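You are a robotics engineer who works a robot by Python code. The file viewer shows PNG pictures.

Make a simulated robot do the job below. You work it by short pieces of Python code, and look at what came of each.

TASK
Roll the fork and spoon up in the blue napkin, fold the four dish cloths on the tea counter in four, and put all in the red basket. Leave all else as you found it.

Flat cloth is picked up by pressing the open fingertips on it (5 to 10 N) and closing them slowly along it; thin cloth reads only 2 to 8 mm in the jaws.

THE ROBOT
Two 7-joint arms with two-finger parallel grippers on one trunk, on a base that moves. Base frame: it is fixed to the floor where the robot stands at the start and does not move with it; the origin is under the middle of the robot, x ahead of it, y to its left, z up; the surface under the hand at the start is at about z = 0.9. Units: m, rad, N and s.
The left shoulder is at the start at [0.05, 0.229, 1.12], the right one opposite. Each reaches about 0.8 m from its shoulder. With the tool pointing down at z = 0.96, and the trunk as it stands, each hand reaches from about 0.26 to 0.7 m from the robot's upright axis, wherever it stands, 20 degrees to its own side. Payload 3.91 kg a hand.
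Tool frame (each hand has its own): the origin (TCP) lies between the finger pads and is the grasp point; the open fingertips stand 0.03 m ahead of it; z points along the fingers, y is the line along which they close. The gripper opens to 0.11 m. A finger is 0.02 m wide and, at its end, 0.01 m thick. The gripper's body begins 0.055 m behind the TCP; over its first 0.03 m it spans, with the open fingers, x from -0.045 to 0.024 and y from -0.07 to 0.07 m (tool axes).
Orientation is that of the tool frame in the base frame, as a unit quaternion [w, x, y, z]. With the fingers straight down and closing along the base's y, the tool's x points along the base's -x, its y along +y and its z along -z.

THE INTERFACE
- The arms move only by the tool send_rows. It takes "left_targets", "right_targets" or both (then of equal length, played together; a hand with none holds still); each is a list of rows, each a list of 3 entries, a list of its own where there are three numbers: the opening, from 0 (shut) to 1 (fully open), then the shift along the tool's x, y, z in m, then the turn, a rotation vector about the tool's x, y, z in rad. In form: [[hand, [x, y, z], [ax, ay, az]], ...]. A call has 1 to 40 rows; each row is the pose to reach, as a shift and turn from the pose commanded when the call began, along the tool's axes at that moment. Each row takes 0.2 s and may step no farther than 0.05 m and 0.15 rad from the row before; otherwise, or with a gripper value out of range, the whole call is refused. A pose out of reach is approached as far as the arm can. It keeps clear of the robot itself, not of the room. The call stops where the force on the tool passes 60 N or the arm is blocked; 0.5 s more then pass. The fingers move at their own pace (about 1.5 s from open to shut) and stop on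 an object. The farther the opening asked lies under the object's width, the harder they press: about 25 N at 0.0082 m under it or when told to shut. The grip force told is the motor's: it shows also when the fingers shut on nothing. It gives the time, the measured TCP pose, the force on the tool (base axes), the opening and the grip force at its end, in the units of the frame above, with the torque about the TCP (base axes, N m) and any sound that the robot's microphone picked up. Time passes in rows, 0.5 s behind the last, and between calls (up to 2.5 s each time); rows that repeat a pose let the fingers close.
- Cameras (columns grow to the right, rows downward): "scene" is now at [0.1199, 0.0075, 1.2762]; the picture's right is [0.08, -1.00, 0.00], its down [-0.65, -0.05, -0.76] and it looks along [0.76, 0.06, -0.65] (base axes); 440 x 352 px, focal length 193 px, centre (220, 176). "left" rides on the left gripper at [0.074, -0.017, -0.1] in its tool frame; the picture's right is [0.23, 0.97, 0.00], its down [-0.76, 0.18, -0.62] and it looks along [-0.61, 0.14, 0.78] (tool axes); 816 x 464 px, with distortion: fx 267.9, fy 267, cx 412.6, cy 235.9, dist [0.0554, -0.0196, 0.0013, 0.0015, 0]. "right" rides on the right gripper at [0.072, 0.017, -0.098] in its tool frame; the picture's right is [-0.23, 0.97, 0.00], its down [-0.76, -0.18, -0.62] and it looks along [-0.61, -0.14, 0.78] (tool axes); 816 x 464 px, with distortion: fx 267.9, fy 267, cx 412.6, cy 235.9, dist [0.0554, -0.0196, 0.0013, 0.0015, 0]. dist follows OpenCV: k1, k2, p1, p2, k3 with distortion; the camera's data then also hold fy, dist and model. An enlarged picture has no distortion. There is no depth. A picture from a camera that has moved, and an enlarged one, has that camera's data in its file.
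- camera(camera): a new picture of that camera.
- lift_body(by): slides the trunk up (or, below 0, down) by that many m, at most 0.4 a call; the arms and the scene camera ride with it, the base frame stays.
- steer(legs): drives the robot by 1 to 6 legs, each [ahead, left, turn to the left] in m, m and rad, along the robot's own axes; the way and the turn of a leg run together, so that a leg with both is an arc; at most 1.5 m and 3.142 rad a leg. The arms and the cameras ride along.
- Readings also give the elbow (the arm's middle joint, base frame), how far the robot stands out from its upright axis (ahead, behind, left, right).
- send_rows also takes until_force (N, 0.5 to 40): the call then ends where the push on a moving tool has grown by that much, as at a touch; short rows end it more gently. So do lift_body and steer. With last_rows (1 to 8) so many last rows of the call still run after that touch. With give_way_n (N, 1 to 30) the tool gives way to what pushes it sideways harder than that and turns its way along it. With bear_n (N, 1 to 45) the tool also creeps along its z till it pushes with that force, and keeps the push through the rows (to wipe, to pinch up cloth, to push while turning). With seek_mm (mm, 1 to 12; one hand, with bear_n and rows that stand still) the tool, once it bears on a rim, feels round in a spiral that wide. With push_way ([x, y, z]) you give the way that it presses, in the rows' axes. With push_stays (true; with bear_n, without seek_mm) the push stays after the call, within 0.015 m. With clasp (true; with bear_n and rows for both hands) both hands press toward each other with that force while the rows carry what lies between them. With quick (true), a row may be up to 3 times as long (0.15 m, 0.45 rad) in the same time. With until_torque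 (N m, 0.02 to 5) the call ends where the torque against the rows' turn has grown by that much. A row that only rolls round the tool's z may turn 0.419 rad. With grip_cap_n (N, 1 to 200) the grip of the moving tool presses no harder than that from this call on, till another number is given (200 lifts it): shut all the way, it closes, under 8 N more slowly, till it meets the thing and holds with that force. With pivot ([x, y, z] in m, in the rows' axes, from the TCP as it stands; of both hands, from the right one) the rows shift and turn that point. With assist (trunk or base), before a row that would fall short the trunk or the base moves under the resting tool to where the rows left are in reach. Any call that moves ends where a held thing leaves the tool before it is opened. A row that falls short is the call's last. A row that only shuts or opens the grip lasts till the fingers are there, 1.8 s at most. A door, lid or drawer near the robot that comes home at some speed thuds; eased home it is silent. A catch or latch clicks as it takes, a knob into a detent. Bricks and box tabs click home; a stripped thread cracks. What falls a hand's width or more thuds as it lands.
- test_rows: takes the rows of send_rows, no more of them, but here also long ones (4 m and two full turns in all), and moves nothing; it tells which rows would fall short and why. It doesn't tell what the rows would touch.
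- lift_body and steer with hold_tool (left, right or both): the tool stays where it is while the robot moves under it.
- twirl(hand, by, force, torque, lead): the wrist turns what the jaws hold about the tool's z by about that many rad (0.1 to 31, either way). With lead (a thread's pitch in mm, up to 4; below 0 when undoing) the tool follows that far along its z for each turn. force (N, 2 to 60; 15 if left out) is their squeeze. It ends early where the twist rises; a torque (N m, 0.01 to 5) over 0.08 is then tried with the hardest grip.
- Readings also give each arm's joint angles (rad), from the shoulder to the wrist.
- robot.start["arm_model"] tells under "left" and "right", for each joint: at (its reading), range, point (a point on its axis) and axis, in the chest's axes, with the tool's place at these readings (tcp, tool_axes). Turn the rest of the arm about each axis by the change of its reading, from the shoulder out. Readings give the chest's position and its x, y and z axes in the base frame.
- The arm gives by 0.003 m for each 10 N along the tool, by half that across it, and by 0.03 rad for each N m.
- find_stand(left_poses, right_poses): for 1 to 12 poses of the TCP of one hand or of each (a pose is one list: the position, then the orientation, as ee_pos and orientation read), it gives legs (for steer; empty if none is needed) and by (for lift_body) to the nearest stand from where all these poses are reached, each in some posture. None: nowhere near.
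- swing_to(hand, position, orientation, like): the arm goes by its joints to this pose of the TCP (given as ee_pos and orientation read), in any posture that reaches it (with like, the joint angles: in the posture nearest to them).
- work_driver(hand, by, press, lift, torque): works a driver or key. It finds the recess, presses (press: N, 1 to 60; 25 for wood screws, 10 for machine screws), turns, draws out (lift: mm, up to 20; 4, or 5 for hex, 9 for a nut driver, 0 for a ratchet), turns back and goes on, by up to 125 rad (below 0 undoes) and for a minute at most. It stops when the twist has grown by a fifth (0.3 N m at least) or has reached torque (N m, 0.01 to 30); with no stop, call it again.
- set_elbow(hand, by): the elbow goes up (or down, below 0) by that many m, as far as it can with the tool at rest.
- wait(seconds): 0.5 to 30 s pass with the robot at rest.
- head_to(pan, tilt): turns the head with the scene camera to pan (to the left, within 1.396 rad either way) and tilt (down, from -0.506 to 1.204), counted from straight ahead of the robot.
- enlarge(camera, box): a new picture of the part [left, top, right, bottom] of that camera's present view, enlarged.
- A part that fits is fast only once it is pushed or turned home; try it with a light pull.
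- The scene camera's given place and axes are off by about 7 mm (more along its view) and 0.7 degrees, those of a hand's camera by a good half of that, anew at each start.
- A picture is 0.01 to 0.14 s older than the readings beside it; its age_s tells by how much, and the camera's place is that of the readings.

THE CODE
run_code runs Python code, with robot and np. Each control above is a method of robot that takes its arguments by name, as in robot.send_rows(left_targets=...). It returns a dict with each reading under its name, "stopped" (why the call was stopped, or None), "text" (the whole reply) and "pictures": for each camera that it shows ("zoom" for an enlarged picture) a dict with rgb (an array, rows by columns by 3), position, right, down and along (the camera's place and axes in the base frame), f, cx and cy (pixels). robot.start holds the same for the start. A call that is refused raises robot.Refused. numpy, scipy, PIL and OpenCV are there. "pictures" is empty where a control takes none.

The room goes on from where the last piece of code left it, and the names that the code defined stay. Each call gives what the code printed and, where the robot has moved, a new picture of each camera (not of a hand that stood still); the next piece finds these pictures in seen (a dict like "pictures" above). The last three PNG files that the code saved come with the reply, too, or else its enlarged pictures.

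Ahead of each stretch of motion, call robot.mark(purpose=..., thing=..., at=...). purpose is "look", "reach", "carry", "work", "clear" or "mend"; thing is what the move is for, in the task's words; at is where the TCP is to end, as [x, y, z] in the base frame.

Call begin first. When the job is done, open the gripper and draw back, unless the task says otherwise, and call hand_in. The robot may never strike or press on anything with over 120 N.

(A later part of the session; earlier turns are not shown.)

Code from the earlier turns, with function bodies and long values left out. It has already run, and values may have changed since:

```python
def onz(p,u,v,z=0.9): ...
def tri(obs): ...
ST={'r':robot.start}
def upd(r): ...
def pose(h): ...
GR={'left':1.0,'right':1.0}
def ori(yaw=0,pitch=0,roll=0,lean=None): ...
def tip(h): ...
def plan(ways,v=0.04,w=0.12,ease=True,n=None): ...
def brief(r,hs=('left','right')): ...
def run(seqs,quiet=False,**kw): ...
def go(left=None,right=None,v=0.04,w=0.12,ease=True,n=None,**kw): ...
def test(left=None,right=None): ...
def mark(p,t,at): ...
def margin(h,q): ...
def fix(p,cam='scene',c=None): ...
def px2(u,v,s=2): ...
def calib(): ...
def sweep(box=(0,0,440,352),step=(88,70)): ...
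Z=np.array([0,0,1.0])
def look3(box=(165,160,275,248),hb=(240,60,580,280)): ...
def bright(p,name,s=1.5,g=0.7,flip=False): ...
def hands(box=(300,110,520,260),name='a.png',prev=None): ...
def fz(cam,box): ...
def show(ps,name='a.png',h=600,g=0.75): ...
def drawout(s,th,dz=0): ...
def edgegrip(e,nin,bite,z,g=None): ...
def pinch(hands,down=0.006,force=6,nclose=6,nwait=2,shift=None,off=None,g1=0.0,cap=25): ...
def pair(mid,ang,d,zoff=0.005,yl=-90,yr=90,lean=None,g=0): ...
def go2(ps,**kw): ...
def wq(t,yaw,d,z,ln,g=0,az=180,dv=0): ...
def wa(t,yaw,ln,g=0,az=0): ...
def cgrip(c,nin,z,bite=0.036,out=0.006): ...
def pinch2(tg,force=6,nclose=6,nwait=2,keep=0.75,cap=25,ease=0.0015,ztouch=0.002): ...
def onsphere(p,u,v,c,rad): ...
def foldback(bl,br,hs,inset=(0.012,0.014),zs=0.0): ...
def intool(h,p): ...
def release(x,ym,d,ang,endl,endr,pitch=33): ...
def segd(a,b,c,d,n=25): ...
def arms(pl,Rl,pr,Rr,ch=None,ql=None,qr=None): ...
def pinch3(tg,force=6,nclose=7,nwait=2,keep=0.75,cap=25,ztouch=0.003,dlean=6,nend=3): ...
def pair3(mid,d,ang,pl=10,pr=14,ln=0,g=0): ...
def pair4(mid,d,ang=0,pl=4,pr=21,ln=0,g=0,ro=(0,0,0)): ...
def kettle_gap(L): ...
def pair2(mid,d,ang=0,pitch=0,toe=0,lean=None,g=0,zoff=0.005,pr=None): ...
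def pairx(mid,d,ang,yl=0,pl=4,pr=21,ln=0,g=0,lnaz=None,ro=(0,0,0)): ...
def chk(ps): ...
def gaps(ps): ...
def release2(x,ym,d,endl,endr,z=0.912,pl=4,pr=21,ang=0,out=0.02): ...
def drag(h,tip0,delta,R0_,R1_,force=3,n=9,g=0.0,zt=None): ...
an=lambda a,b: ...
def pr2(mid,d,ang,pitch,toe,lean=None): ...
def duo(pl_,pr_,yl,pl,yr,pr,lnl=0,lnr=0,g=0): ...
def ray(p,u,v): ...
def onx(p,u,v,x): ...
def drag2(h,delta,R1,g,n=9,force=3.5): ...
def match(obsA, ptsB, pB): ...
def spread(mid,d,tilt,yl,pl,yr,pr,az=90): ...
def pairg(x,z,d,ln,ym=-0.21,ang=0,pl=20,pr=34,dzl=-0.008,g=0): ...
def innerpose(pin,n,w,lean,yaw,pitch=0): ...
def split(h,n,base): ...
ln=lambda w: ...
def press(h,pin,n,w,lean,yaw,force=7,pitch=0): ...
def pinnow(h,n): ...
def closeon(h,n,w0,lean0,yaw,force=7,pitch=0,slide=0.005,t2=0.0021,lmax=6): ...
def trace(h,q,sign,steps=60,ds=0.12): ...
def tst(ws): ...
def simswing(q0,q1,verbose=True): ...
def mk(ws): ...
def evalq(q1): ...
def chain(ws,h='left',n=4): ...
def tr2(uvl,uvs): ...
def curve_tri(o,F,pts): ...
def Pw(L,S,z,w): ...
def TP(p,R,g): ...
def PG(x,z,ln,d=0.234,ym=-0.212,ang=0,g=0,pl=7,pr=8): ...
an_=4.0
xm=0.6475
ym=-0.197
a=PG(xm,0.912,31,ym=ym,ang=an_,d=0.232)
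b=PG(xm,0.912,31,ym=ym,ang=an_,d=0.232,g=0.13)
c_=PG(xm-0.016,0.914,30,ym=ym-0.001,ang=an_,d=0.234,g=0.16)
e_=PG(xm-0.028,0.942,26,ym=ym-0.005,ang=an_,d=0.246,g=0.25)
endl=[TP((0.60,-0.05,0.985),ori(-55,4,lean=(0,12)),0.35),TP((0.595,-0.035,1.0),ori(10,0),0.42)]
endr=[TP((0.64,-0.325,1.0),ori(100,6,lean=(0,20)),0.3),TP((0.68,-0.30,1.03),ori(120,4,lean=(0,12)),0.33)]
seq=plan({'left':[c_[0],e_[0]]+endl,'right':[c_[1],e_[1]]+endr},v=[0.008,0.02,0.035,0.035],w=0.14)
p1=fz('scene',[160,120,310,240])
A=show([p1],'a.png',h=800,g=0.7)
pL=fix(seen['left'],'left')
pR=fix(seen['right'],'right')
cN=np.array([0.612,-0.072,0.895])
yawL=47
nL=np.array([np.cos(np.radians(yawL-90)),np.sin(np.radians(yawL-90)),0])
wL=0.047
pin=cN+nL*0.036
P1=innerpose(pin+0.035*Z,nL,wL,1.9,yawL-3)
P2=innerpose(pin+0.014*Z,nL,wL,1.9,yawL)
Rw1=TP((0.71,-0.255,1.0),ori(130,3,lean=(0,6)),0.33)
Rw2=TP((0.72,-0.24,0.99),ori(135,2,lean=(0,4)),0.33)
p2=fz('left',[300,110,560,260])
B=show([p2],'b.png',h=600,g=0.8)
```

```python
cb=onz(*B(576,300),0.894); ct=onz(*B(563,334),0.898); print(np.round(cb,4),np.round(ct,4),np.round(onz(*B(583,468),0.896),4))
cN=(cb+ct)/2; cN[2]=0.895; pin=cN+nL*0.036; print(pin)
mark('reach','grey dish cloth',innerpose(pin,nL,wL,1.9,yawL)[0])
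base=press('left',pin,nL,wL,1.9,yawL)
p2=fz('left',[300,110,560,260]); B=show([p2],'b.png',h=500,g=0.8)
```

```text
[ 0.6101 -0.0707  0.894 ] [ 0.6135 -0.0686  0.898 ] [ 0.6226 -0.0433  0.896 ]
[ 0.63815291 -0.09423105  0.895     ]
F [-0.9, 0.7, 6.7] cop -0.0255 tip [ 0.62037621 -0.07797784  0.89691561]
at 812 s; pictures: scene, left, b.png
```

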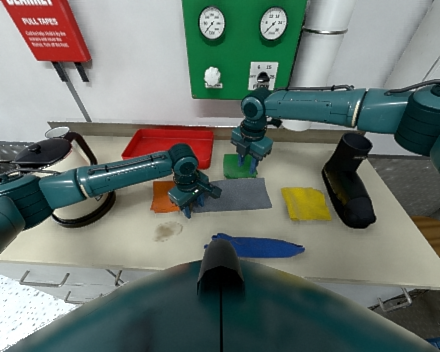

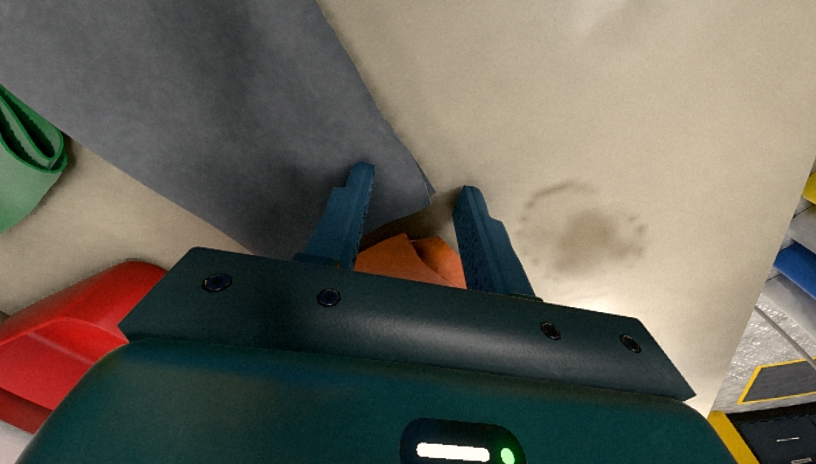

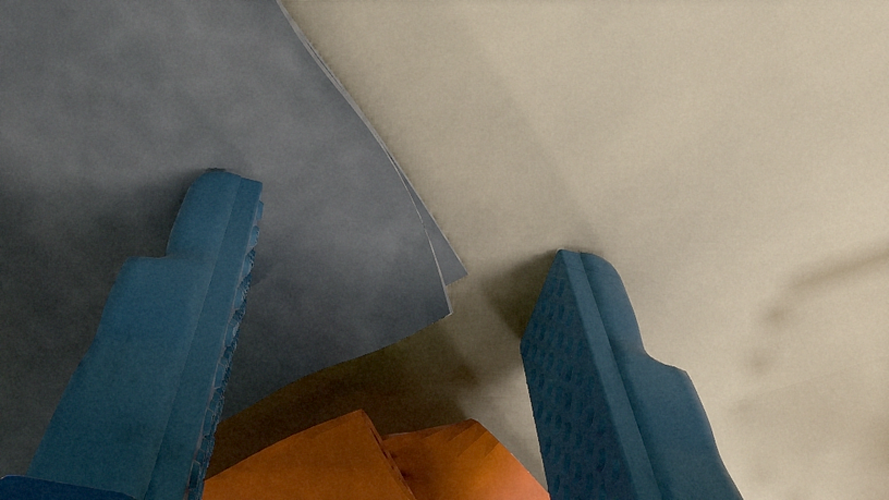

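```python
pn=pinnow('left',nL)
r=run({'left':[innerpose(pn,nL,wL,1.35,yawL)]*4},bear_n=7,quiet=True)
cop=split('left',nL,base); print(r['left_ft_force'],cop,tip('left'))
if -0.024<cop<0.018:
    r=closeon('left',nL,wL,1.35,yawL)
p2=fz('left',[330,120,520,250]); B=show([p2],'b.png',h=600,g=0.7)
```

```text
[-1.6, 1.1, 9.0] -0.0117 [ 0.62051124 -0.07824991  0.89681327]
t=815.3 stopped=None
 left tcp [ 0.6322 -0.0879  0.9271] tip [ 0.6346 -0.0901  0.8973] F [-0.4, 0.7, 6.4] w 0.0030 gf 6.5 elbow [0.4751, 0.1899, 1.1388] q [ 1.09  0.46 -1.42  1.62  1.1  -1.42  1.96]
  | left joints allow a turn about the tool's z of: [5.061, -1.745] stops so far: 2
at 815 s; pictures: scene, left, b.png
```

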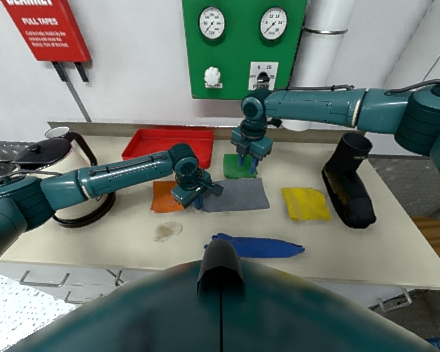

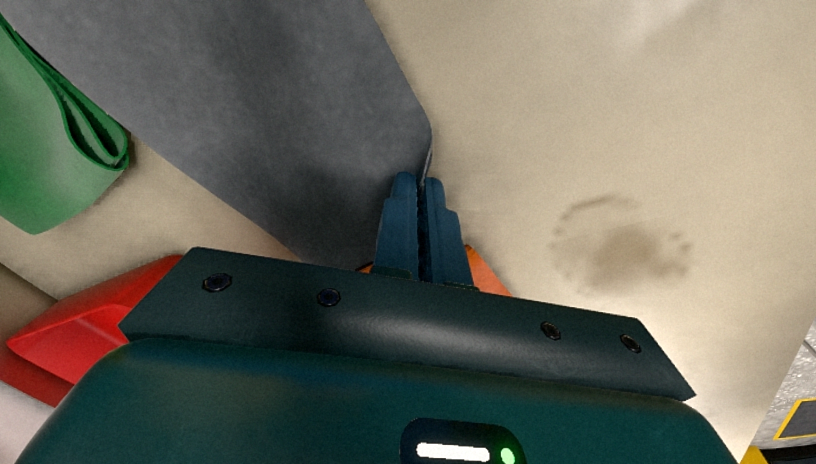

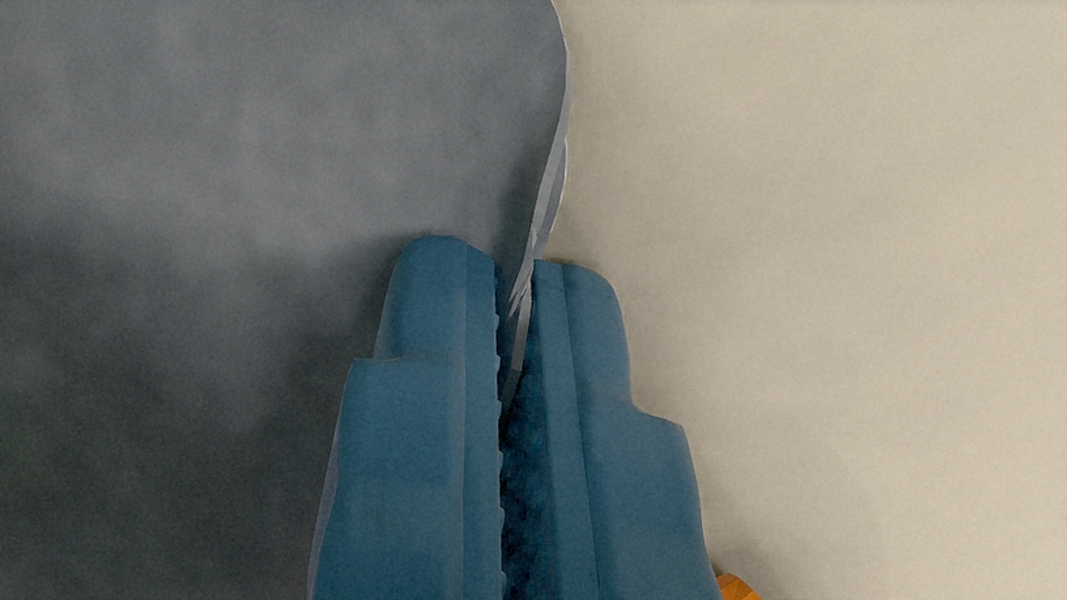

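```python
tl=tip('left')
La=TP(tl+np.array([0,0,0.006]),ori(40,4,lean=(-43,5)),0); Lb=TP(tl+np.array([-0.002,0.0,0.013]),ori(8,24),0)
nR=np.array([np.cos(np.radians(226)),np.sin(np.radians(226)),0]); yawR=136
Ra=TP((0.72,-0.225,0.985),ori(135,2,lean=(0,3)),0.33); Rb=TP((0.727,-0.10,0.945),ori(136,0,lean=(226,2)),0.33)
print(gaps([(La,Ra),(Lb,Rb)]))
mark('reach','grey dish cloth',Rb[0])
r=go(left=[La,Lb,Lb],right=[Ra,TP((0.725,-0.17,0.965),ori(136,1),0.33),Rb],v=0.025,w=0.11,grip_cap_n=25)
p3=fz('right',[280,110,560,280]); C=show([p3],'c.png',h=600,g=0.7)
p1=fz('scene',[160,130,310,240]); A=show([p1],'a.png',h=600,g=0.7)
```

```text
[(np.float64(0.18), np.float64(0.134), np.float64(0.0)), (np.float64(0.144), np.float64(0.135), np.float64(0.0))]
t=818.1 stopped=None
 left tcp [ 0.6197 -0.0923  0.9341] tip [ 0.6316 -0.0905  0.9066] F [0.2, -0.1, 0.1] w 0.0029 gf 6.1 elbow [0.487, 0.1859, 1.163] q [ 1.2   0.44 -1.67  1.83  0.75 -1.44  1.64]
 right tcp [ 0.7279 -0.0997  0.9748] tip [ 0.7271 -0.1003  0.9448] F [0.2, 0.4, 0.6] w 0.0360 gf 0.1 elbow [0.51, -0.288, 1.2259] q [ 1.44 -0.26 -1.81  0.51  1.69 -1.39 -1.6 ]
  | left joints allow a turn about the tool's z of: [5.061, -2.269] right joints allow a turn about the tool's z of: [4.538, -1.396] stops so far: 2
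at 818 s; pictures: scene, right, left, c.png, a.png
```

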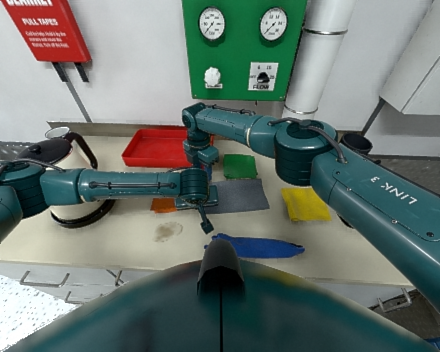

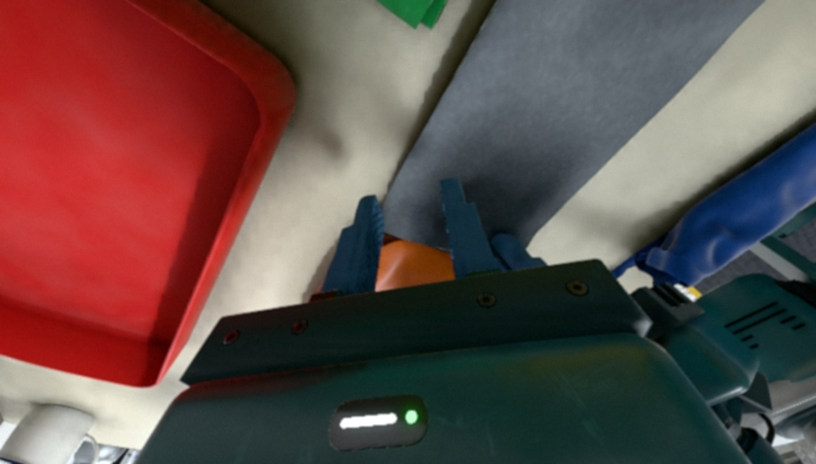

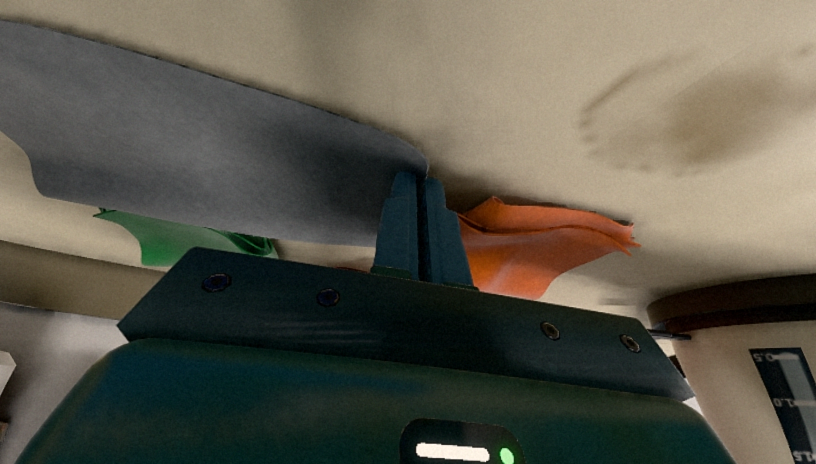

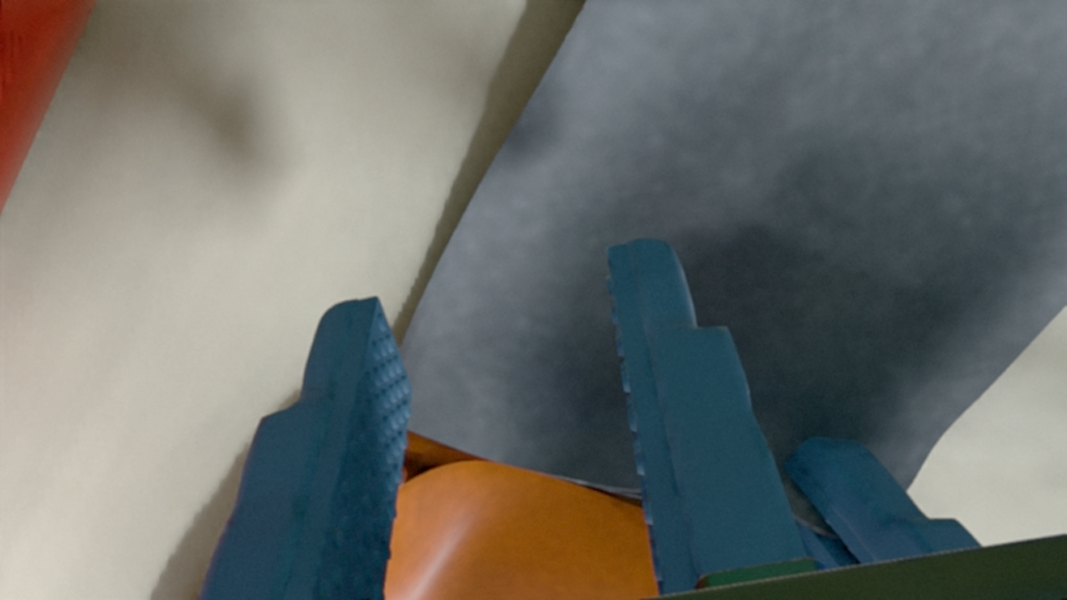

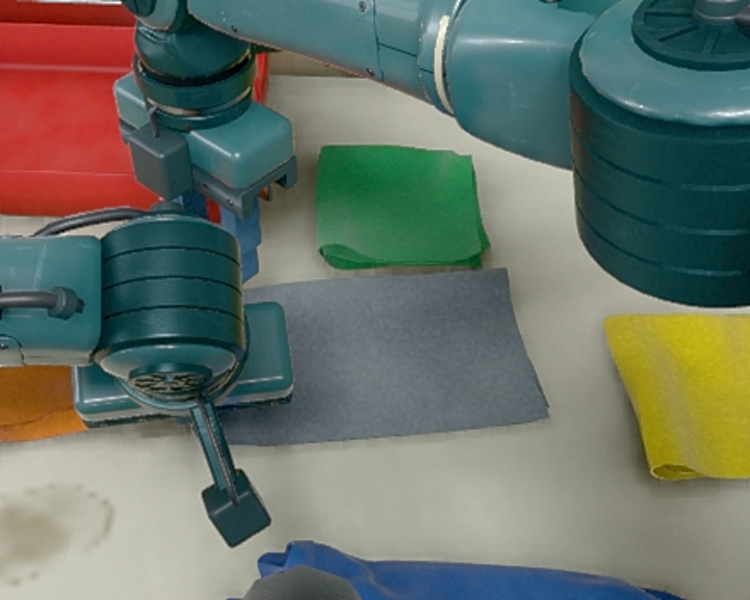

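```python
for uv in ((583,0),(500,150),(450,235),(402,345)): print('spine',np.round(onz(*C(*uv),0.905),4))
for uv in ((410,432),(450,447),(490,461),(560,476),(640,492)): print('side',np.round(onz(*C(*uv),0.906),4))
for uv in ((403,480),(440,466),(475,460),(560,479)): print('orange top',np.round(onz(*C(*uv),0.91),4))
print(GR, ST['r']['text'])
```

```text
spine [ 0.7356 -0.1406  0.905 ]
spine [ 0.7336 -0.1122  0.905 ]
spine [ 0.7327 -0.0934  0.905 ]
spine [ 0.7286 -0.0673  0.905 ]
side [ 0.7167 -0.0494  0.906 ]
side [ 0.7071 -0.0504  0.906 ]
side [ 0.6974 -0.0516  0.906 ]
side [ 0.6815 -0.0562  0.906 ]
side [ 0.6628 -0.0618  0.906 ]
orange top [ 0.7128 -0.0398  0.91  ]
orange top [ 0.7078 -0.0474  0.91  ]
orange top [ 0.7022 -0.0528  0.91  ]
orange top [ 0.6832 -0.058   0.91  ]
{'left': np.float64(0.0), 'right': np.float64(0.33)} time: 818.1
left_ee_pos: [0.6197, -0.0923, 0.9341]
left_orientation: [0.205, -0.066, 0.976, 0.017]
left_ft_force: [0.2, -0.1, 0.1]
left_ft_torque: [0.03, -0.02, 0.0]
left_grip_width: 0.0029
left_grip_force: 6.1
left_joint angles: [1.196, 0.443, -1.672, 1.833, 0.75, -1.435, 1.637]
left_elbow: [0.487, 0.1859, 1.163]
right_ee_pos: [0.7279, -0.0997, 0.9748]
right_orientation: [0.015, 0.927, -0.375, -0.009]
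right_ft_force: [0.2, 0.4, 0.6]
right_ft_torque: [-0.05, 0.01, 0.01]
right_grip_width: 0.036
right_grip_force: 0.1
right_joint angles: [1.435, -0.262, -1.806, 0.511, 1.686, -1.393, -1.597]
right_elbow: [0.51, -0.288, 1.2259]
left joints allow a turn about the tool's z of: [5.061, -2.269]
right joints allow a turn about the tool's z of: [4.538, -1.396]
trunk travel left (down, up): [-0.49, 0.013]
robot x, y, heading: [0.1735, -0.1614, 0.0]
stands out: [0.63, 0.3, 0.4, 0.3]
chest position: [0.1689, -0.1577, 1.2703]
chest axes: [[1.0, 0.0, 0.0001], [0.0, 1.0, 0.0], [-0.0001, 0.0, 1.0]]
head pan, tilt: [-0.002, 0.801]
stops so far: 2
at 818 s; pictures: none, as the robot has not moved
```

```python
yawR=130; nR=-np.array([np.cos(np.radians(40)),np.sin(np.radians(40)),0]); tR=np.array([-np.sin(np.radians(40)),np.cos(np.radians(40)),0])
Cc=np.array([0.7245,-0.048,0.901]); pinR=Cc-0.014*tR+0.036*nR; wR=0.040; print(pinR)
Q=[innerpose(pinR+dz*Z,nR,wR,2.6,yawR) for dz in (0.02,0.0)]+[innerpose(pinR,nR,0,6,yawR)]
test(right=Q)
Ln=(pose('left')[0],pose('left')[1],0); print(gaps([(Ln,q) for q in Q]))
chain([(q[0]+q[1].apply([0,0,0.03]),q[1]) for q in Q],'right');
# body clearance between the two grippers
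def bodypts(p,R):
    g=np.array([[x,y,z] for x in np.linspace(-0.045,0.024,5) for y in np.linspace(-0.07,0.07,9) for z in (-0.055,-0.07,-0.085)])
    return p+R.apply(g)
from scipy.spatial.distance import cdist
for q in Q: print(cdist(bodypts(*Ln[:2]),bodypts(q[0],q[1])).min())
```

```text
[ 0.70592143 -0.08186498  0.901     ]
right hand would fall short: row 1, 2, 3 (row 1: joint 2 at its end (1 is at the shoulder); short by 0.016 m and 0.035 rad; the last pose is in reach with the trunk moved by -0.05 m; with assist the robot looks for a place from which the rows are in reach)
[(np.float64(0.105), np.float64(0.135), np.float64(0.0079)), (np.float64(0.096), np.float64(0.135), np.float64(0.0111)), (np.float64(0.095), np.float64(0.135), np.float64(0.0059))]
[ 1.32 -0.38 -1.57  0.34  1.4  -1.42 -1.53] 0.0079 [ 0.49  -0.253  1.201]
[ 1.28 -0.38 -1.57  0.33  1.38 -1.38 -1.53] 0.0111 [ 0.488 -0.253  1.191]
[ 1.28 -0.38 -1.57  0.33  1.38 -1.45 -1.54] 0.0059 [ 0.487 -0.253  1.19 ]
0.008825709496476698
0.00708662779207338
0.00920442496583608
at 818 s; pictures: scene
```

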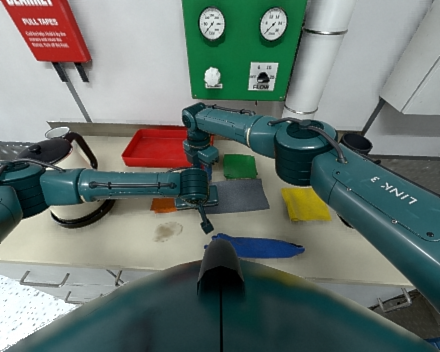

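```python
mark('reach','grey dish cloth',Q[1][0])
r=upd(robot.lift_body(by=-0.06,hold_tool='both')); brief(r); print(r['chest position'])
test(right=Q)
tl=tip('left'); Lc=TP(tl+np.array([-0.002,-0.002,0.002]),ori(8,35),0)
print(gaps([(Lc,q) for q in Q]))
for q in Q: print(cdist(bodypts(*Lc[:2]),bodypts(q[0],q[1])).min())
```

```text
t=819.7 stopped=None
 left tcp [ 0.6198 -0.0921  0.9346] tip [ 0.6317 -0.0903  0.9071] F [0.1, -0.3, 0.1] w 0.0029 gf 6.8 elbow [0.494, 0.1919, 1.133] q [ 1.3   0.46 -1.6   1.92  0.87 -1.53  1.62]
 right tcp [ 0.7281 -0.0998  0.9749] tip [ 0.7273 -0.1005  0.9449] F [0.3, 0.6, 0.9] w 0.0360 gf 0.0 elbow [0.5179, -0.3022, 1.2039] q [ 1.56 -0.21 -1.81  0.63  1.76 -1.46 -1.54]
  | stops so far: 2
[0.169, -0.1577, 1.2109]
every row is in reach
[(np.float64(0.128), np.float64(0.115), np.float64(0.001)), (np.float64(0.12), np.float64(0.115), np.float64(0.0028)), (np.float64(0.126), np.float64(0.115), np.float64(0.0))]
0.02640225828665743
0.026711156188757242
0.016450659012460605
at 820 s; pictures: scene
```

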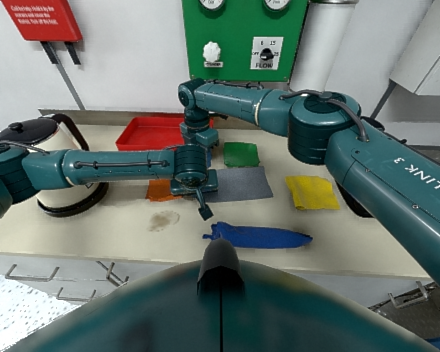

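```python
Qa=innerpose(pinR+0.018*Z-0.002*tR,nR,wR,2.6,yawR)
r=go(left=[Lc],right=[Qa],v=0.012,w=0.07,grip_cap_n=30)
p3=fz('right',[300,130,540,280]); C=show([p3],'c.png',h=600,g=0.7)
```

```text
t=821.2 stopped=None
 left tcp [ 0.6129 -0.0944  0.9328] tip [ 0.63   -0.0921  0.9083] F [0.0, -0.1, -0.1] w 0.0029 gf 6.5 elbow [0.4929, 0.1901, 1.1239] q [ 1.27  0.46 -1.68  2.02  0.62 -1.58  1.76]
 right tcp [ 0.7234 -0.0698  0.9482] tip [ 0.7223 -0.0707  0.9182] F [-0.1, 0.3, 1.3] w 0.0390 gf 0.0 elbow [0.494, -0.2449, 1.1791] q [ 1.47 -0.41 -1.81  0.31  1.74 -1.47 -1.55]
  | left joints allow a turn about the tool's z of: [5.411, -2.269] right joints allow a turn about the tool's z of: [4.538, -1.396] stops so far: 2
at 821 s; pictures: scene, right, left, c.png
```

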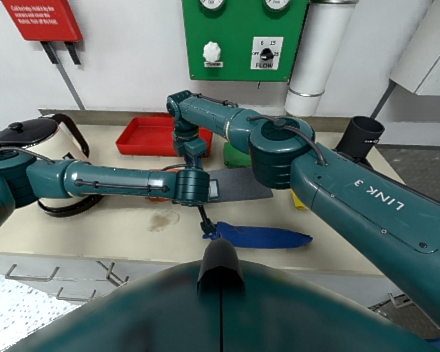

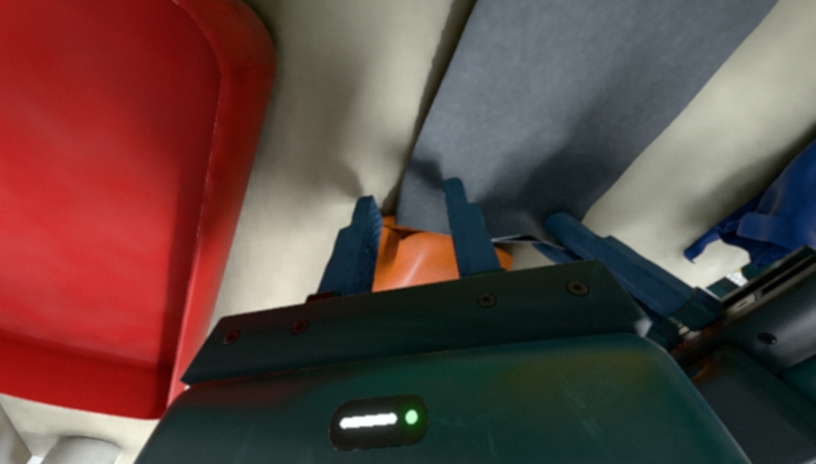

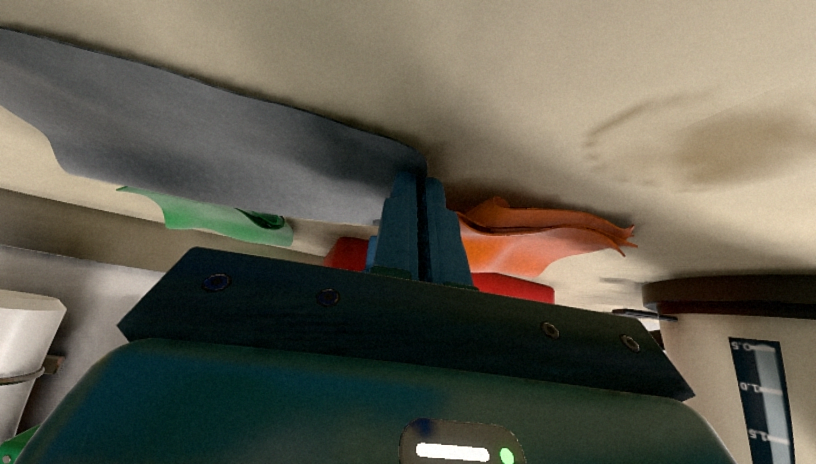

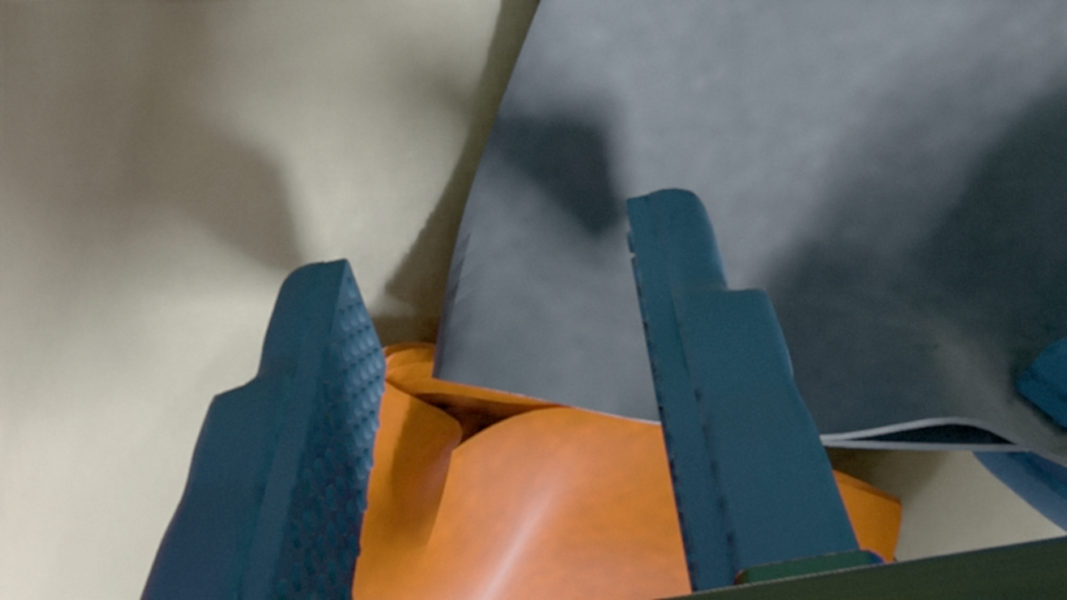

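```python
def nt(P): 
    d=P-tip('right'); return 'xy',np.round(P[:2],4),'n_out %.4f t %.4f'%(-d@nR,d@tR)
for nm,uv,z in (('orange',(388,350),0.903),('orange',(410,343),0.903),('orange',(435,344),0.903),('grey c',(433,378),0.908),('grey c',(433,378),0.914),('spine',(450,265),0.908),('spine',(480,160),0.907),('side',(560,404),0.912),('side',(658,422),0.912)):
    print(nm,z,*nt(onz(*C(*uv),z)))
p,R=pose('right'); print(R.apply([0,0,1]))
```

```text
orange 0.903 xy [ 0.7289 -0.0467] n_out 0.0205 t 0.0142
orange 0.903 xy [ 0.7263 -0.0494] n_out 0.0168 t 0.0138
orange 0.903 xy [ 0.7227 -0.0509] n_out 0.0130 t 0.0149
grey c 0.908 xy [ 0.7217 -0.048 ] n_out 0.0141 t 0.0178
grey c 0.914 xy [ 0.7234 -0.0518] n_out 0.0130 t 0.0138
spine 0.908 xy [ 0.7278 -0.067 ] n_out 0.0065 t -0.0007
spine 0.907 xy [ 0.7308 -0.0829] n_out -0.0014 t -0.0148
side 0.912 xy [ 0.703  -0.0544] n_out -0.0043 t 0.0249
side 0.912 xy [ 0.6872 -0.0579] n_out -0.0186 t 0.0324
[-0.03586333 -0.02962797 -0.99891742]
at 821 s; pictures: none, as the robot has not moved
```

```python
pinR=pinnow('right',nR)+0.004*nR-0.0025*tR; pinR[2]=0.901
baseR=press('right',pinR,nR,wR,2.6,yawR)
brief(ST['r'],['right'])
p3=fz('right',[300,130,540,280]); C=show([p3],'c.png',h=500,g=0.7)
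```

```text
F [-0.5, -0.1, 7.5] cop -0.001 tip [ 0.72152136 -0.07458378  0.89963243]
t=823.2 stopped=None
 right tcp [ 0.7226 -0.0737  0.9296] tip [ 0.7215 -0.0746  0.8996] F [-0.5, -0.1, 7.5] w 0.0390 gf 0.0 elbow [0.4939, -0.2479, 1.169] q [ 1.44 -0.4  -1.82  0.31  1.72 -1.44 -1.55]
  | right joints allow a turn about the tool's z of: [4.538, -1.396] stops so far: 2
at 823 s; pictures: scene, right, c.png
```

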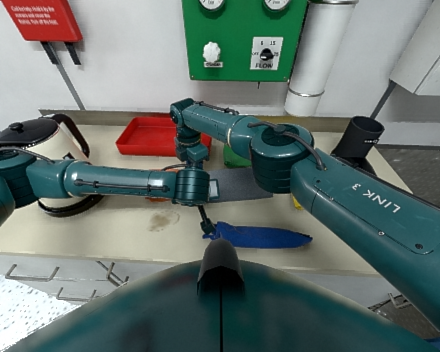

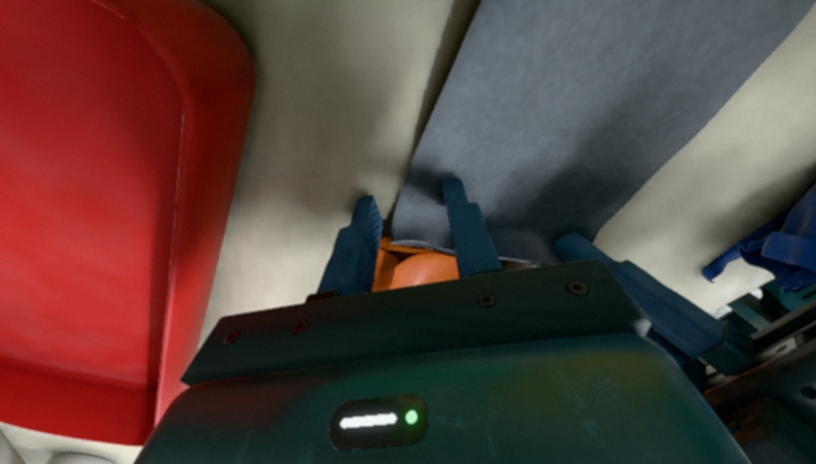

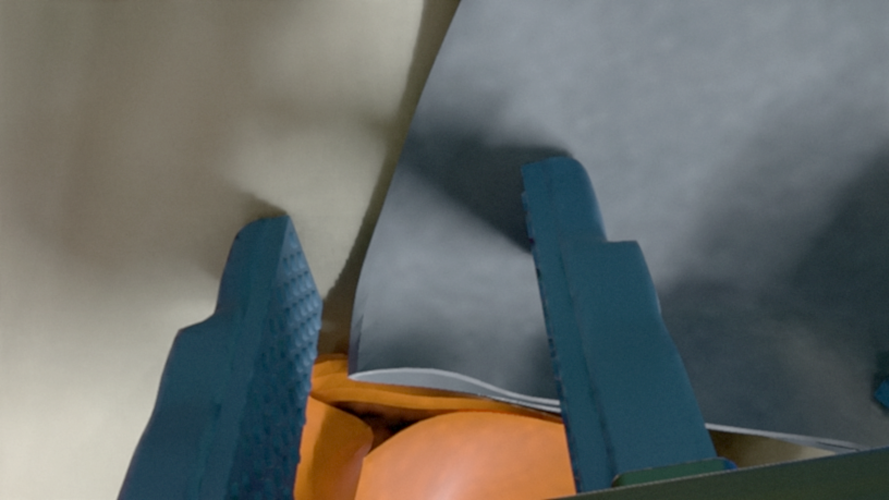

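```python
r=closeon('right',nR,wR,2.6,yawR,slide=0.003)
p3=fz('right',[300,130,540,280]); C=show([p3],'c.png',h=500,g=0.7)
```

```text
t=825.7 stopped=None
 right tcp [ 0.7112 -0.0828  0.9299] tip [ 0.7088 -0.0848  0.9001] F [-0.4, 0.6, 6.9] w 0.0027 gf 10.9 elbow [0.501, -0.2609, 1.1709] q [ 1.45 -0.35 -1.81  0.42  1.71 -1.49 -1.5 ]
  | right joints allow a turn about the tool's z of: [4.538, -1.396] stops so far: 2
at 826 s; pictures: scene, right, c.png
```

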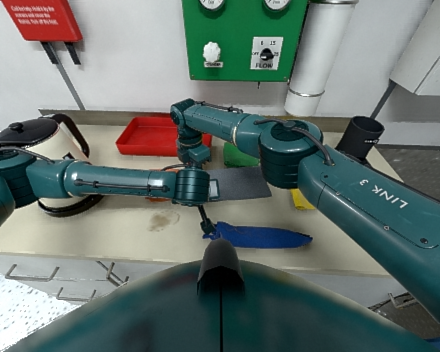

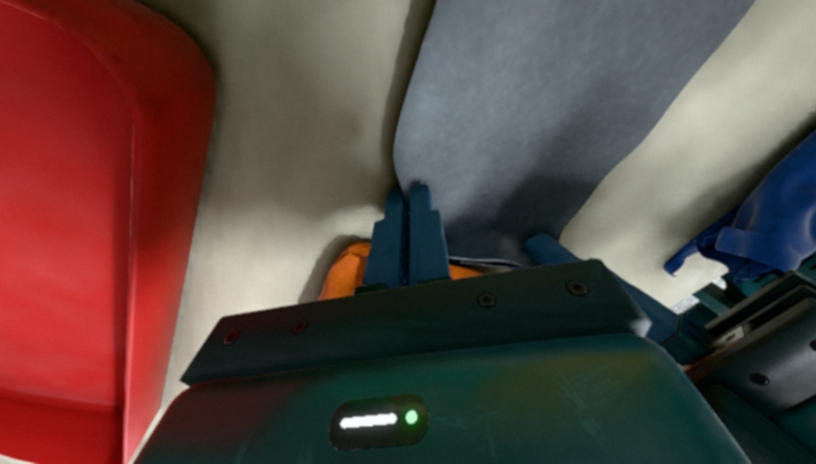

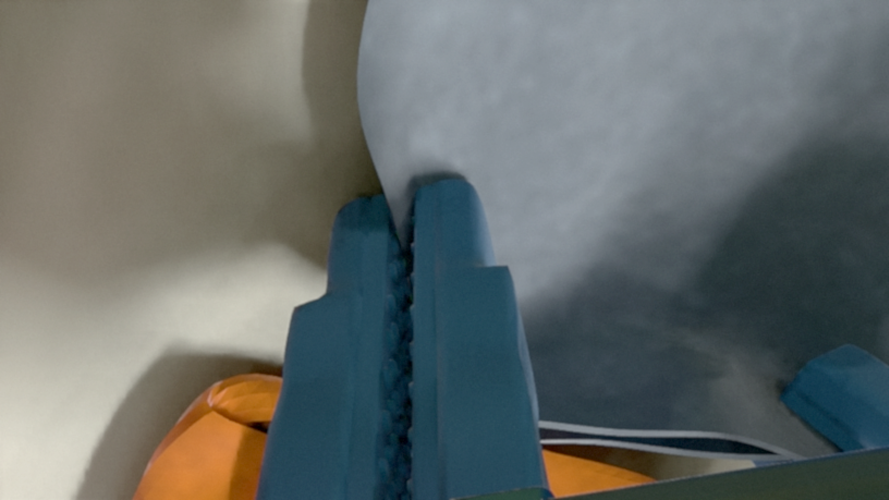

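```python
print('NR',np.round(onz(*A(549,408),0.894),4),np.round(onz(*A(546,418),0.897),4),'FR',np.round(onz(*A(507,268),0.903),4))
arc=[duo((0.631,-0.097,0.925),(0.713,-0.093,0.926),7,34,138,0),
     duo((0.633,-0.112,0.950),(0.719,-0.109,0.954),5,32,152,1),
     duo((0.637,-0.145,0.983),(0.724,-0.142,0.987),1,30,168,2),
     duo((0.643,-0.195,0.998),(0.729,-0.190,1.001),-4,29,182,3),
     duo((0.648,-0.243,0.984),(0.733,-0.236,0.987),-9,29,193,3),
     duo((0.652,-0.281,0.945),(0.734,-0.268,0.949),-15,29,201,3),
     duo((0.654,-0.298,0.914),(0.734,-0.280,0.919),-18,29,205,3)]
print(gaps(arc))
print([round(cdist(bodypts(*a[:2]),bodypts(*b[:2])).min(),3) for a,b in arc])
test(left=[w[0] for w in arc],right=[w[1] for w in arc]);
```

```text
NR [ 0.6395 -0.3206  0.894 ] [ 0.6298 -0.3163  0.897 ] FR [ 0.7547 -0.3088  0.903 ]
[(np.float64(0.156), np.float64(0.116), np.float64(0.0)), (np.float64(0.156), np.float64(0.119), np.float64(0.0)), (np.float64(0.153), np.float64(0.131), np.float64(0.0)), (np.float64(0.148), np.float64(0.156), np.float64(0.0)), (np.float64(0.147), np.float64(0.182), np.float64(0.0)), (np.float64(0.145), np.float64(0.201), np.float64(0.0)), (np.float64(0.144), np.float64(0.212), np.float64(0.0))]
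[np.float64(0.011), np.float64(0.02), np.float64(0.035), np.float64(0.041), np.float64(0.022), np.float64(0.007), np.float64(0.005)]
every row is in reach
at 826 s; pictures: scene
```

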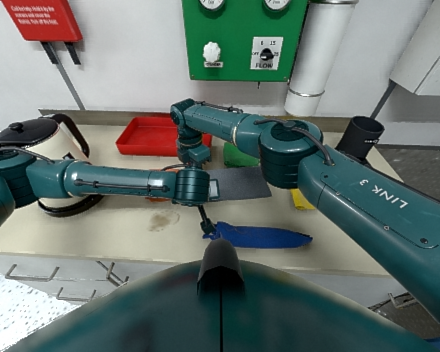

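```python
arc=[duo((0.630,-0.097,0.925),(0.713,-0.093,0.926),7,37,138,1,lnr=-3),
     duo((0.632,-0.112,0.950),(0.719,-0.109,0.954),5,35,152,2),
     duo((0.636,-0.145,0.983),(0.724,-0.142,0.987),1,33,168,3),
     duo((0.642,-0.195,0.998),(0.729,-0.190,1.001),-4,32,182,5),
     duo((0.647,-0.243,0.984),(0.733,-0.236,0.987),-8,33,191,7),
     duo((0.650,-0.281,0.945),(0.734,-0.268,0.949),-13,34,198,9),
     duo((0.651,-0.298,0.914),(0.734,-0.280,0.919),-16,34,202,9)]
print(gaps(arc)); bc=[round(cdist(bodypts(*a[:2]),bodypts(*b[:2])).min(),3) for a,b in arc]; print(bc)
t=test(left=[w[0] for w in arc],right=[w[1] for w in arc])
if 'every row' in t['text'] and min(bc)>0.014:
    mark('work','grey dish cloth',arc[-1][0][0])
    r=go2(arc[:5],v=0.02,w=0.1)
    p1=fz('scene',[160,120,320,240]); A=show([p1],'a.png',h=700,g=0.7)
```

```text
[(np.float64(0.159), np.float64(0.116), np.float64(0.0)), (np.float64(0.166), np.float64(0.119), np.float64(0.0)), (np.float64(0.162), np.float64(0.131), np.float64(0.0)), (np.float64(0.157), np.float64(0.155), np.float64(0.0)), (np.float64(0.156), np.float64(0.181), np.float64(0.0)), (np.float64(0.155), np.float64(0.2), np.float64(0.0)), (np.float64(0.155), np.float64(0.21), np.float64(0.0))]
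[np.float64(0.019), np.float64(0.027), np.float64(0.042), np.float64(0.049), np.float64(0.038), np.float64(0.027), np.float64(0.018)]
every row is in reach
t=828.7 stopped=None
 left tcp [ 0.6308 -0.2411  1.0082] tip [ 0.6469 -0.2433  0.983 ] F [1.1, 0.0, 0.0] w 0.0029 gf 6.9 elbow [0.5269, 0.074, 1.1639] q [ 1.43  0.07 -1.56  1.7   0.86 -1.55  1.49]
 right tcp [ 0.7361 -0.2359  1.0135] tip [ 0.7325 -0.2364  0.9837] F [-1.2, 0.4, 0.5] w 0.0025 gf 10.1 elbow [0.527, -0.4228, 1.2191] q [ 1.61  0.18 -1.69  0.94  1.74 -1.61 -2.58]
  | left joints allow a turn about the tool's z of: [4.712, -2.443] right joints allow a turn about the tool's z of: [5.76, -0.349] stops so far: 2
at 829 s; pictures: scene, right, left, a.png
```

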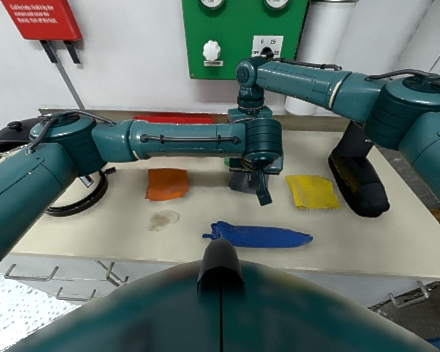

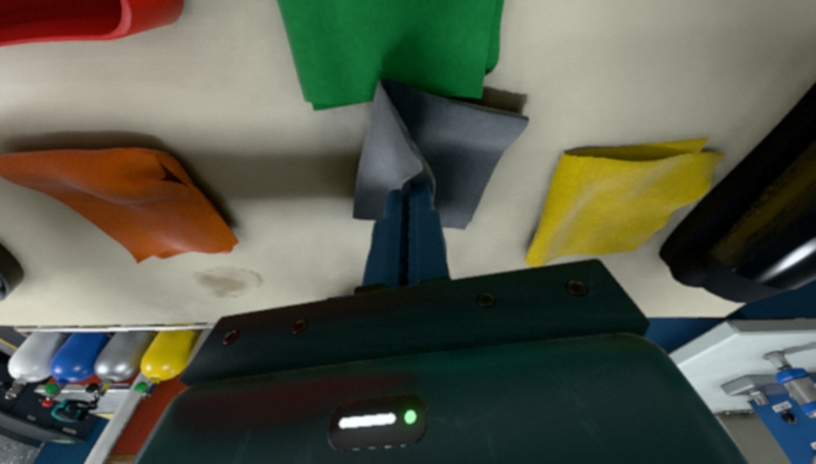

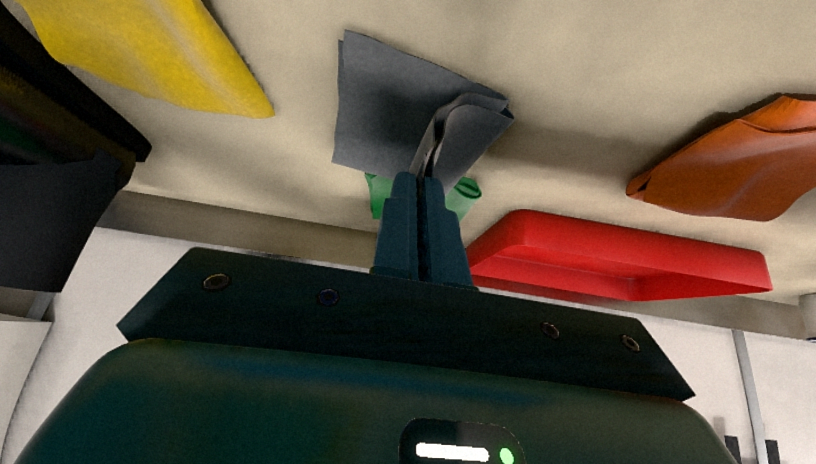

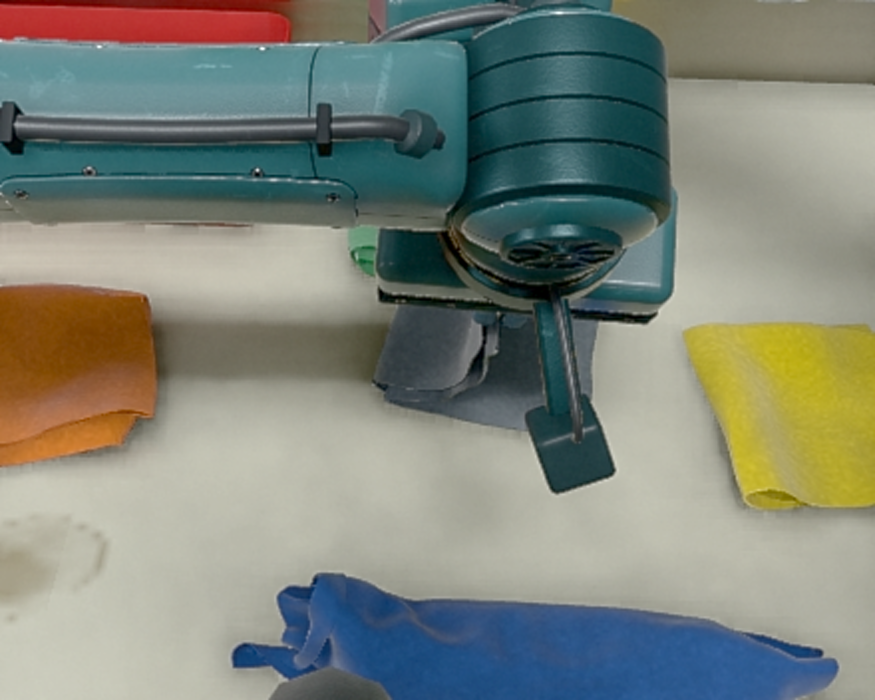

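```python
pL=fix(seen['left'],'left'); pR=fix(seen['right'],'right')
print('Lcam NR',np.round(onz(pL,346,30,0.897),4),np.round(onz(pL,339,41,0.894),4),'FR',np.round(onz(pL,333,161,0.903),4))
print('Rcam NR',np.round(onz(pR,465,229,0.902),4),'FR',np.round(onz(pR,528,118,0.908),4),np.round(onz(pR,528,118,0.918),4))
print('FR tri',tri([(pL,333,161),(pR,528,118)])); print('NR tri',tri([(pL,346,30),(pR,465,229)]))
print('fold near',tri([(pL,514,120),(pR,353,218)]),'far',np.round(onz(pR,381,79,0.925),4))
```

```text
Lcam NR [ 0.627  -0.2948  0.897 ] [ 0.6363 -0.3014  0.894 ] FR [ 0.7553 -0.331   0.903 ]
Rcam NR [ 0.6336 -0.2912  0.902 ] FR [ 0.745  -0.3222  0.908 ] [ 0.7491 -0.3179  0.918 ]
FR tri (array([ 0.74469345, -0.32471638,  0.90866241]), [np.float64(0.002549559501571592), np.float64(0.0025495595015716773)])
NR tri (array([ 0.62756429, -0.29394215,  0.89600226]), [np.float64(0.0010999671599174388), np.float64(0.0010999671599175587)])
fold near (array([ 0.66163162, -0.1827238 ,  0.91039422]), [np.float64(0.000179751857884039), np.float64(0.0001797518578839889)]) far [ 0.7782 -0.2234  0.925 ]
at 829 s; pictures: none, as the robot has not moved
```

```python
arc2=[duo((0.651,-0.258,0.965),(0.734,-0.258,0.969),-13,34,192,8),duo((0.653,-0.271,0.938),(0.734,-0.278,0.943),-19,34,192,9)]
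print([round(cdist(bodypts(*a[:2]),bodypts(*b[:2])).min(),3) for a,b in arc2],gaps(arc2))
r=go2(arc2,v=0.015,w=0.08)
pL=fz('left',[270,50,560,230]); pR=fz('right',[290,70,580,260])
B=show([pL],'b.png',h=520,g=0.7); C=show([pR],'c.png',h=520,g=0.6)
```

```text
[np.float64(0.032), np.float64(0.027)] [(np.float64(0.165), np.float64(0.182), np.float64(0.0)), (np.float64(0.174), np.float64(0.181), np.float64(0.0))]
t=830.3 stopped=None
 left tcp [ 0.6373 -0.2651  0.9632] tip [ 0.6532 -0.2705  0.9383] F [0.6, -0.3, 0.1] w 0.0029 gf 7.1 elbow [0.5219, 0.068, 1.1428] q [ 1.36  0.05 -1.63  1.63  0.77 -1.35  1.34]
 right tcp [ 0.7388 -0.2775  0.9729] tip [ 0.7344 -0.2786  0.9432] F [-0.3, 0.3, 1.2] w 0.0025 gf 10.7 elbow [0.5239, -0.4439, 1.2019] q [ 1.55  0.25 -1.73  0.94  1.72 -1.57 -2.67]
  | left joints allow a turn about the tool's z of: [4.887, -2.443] right joints allow a turn about the tool's z of: [5.76, -0.175] stops so far: 2
at 830 s; pictures: scene, right, left, b.png, c.png
```

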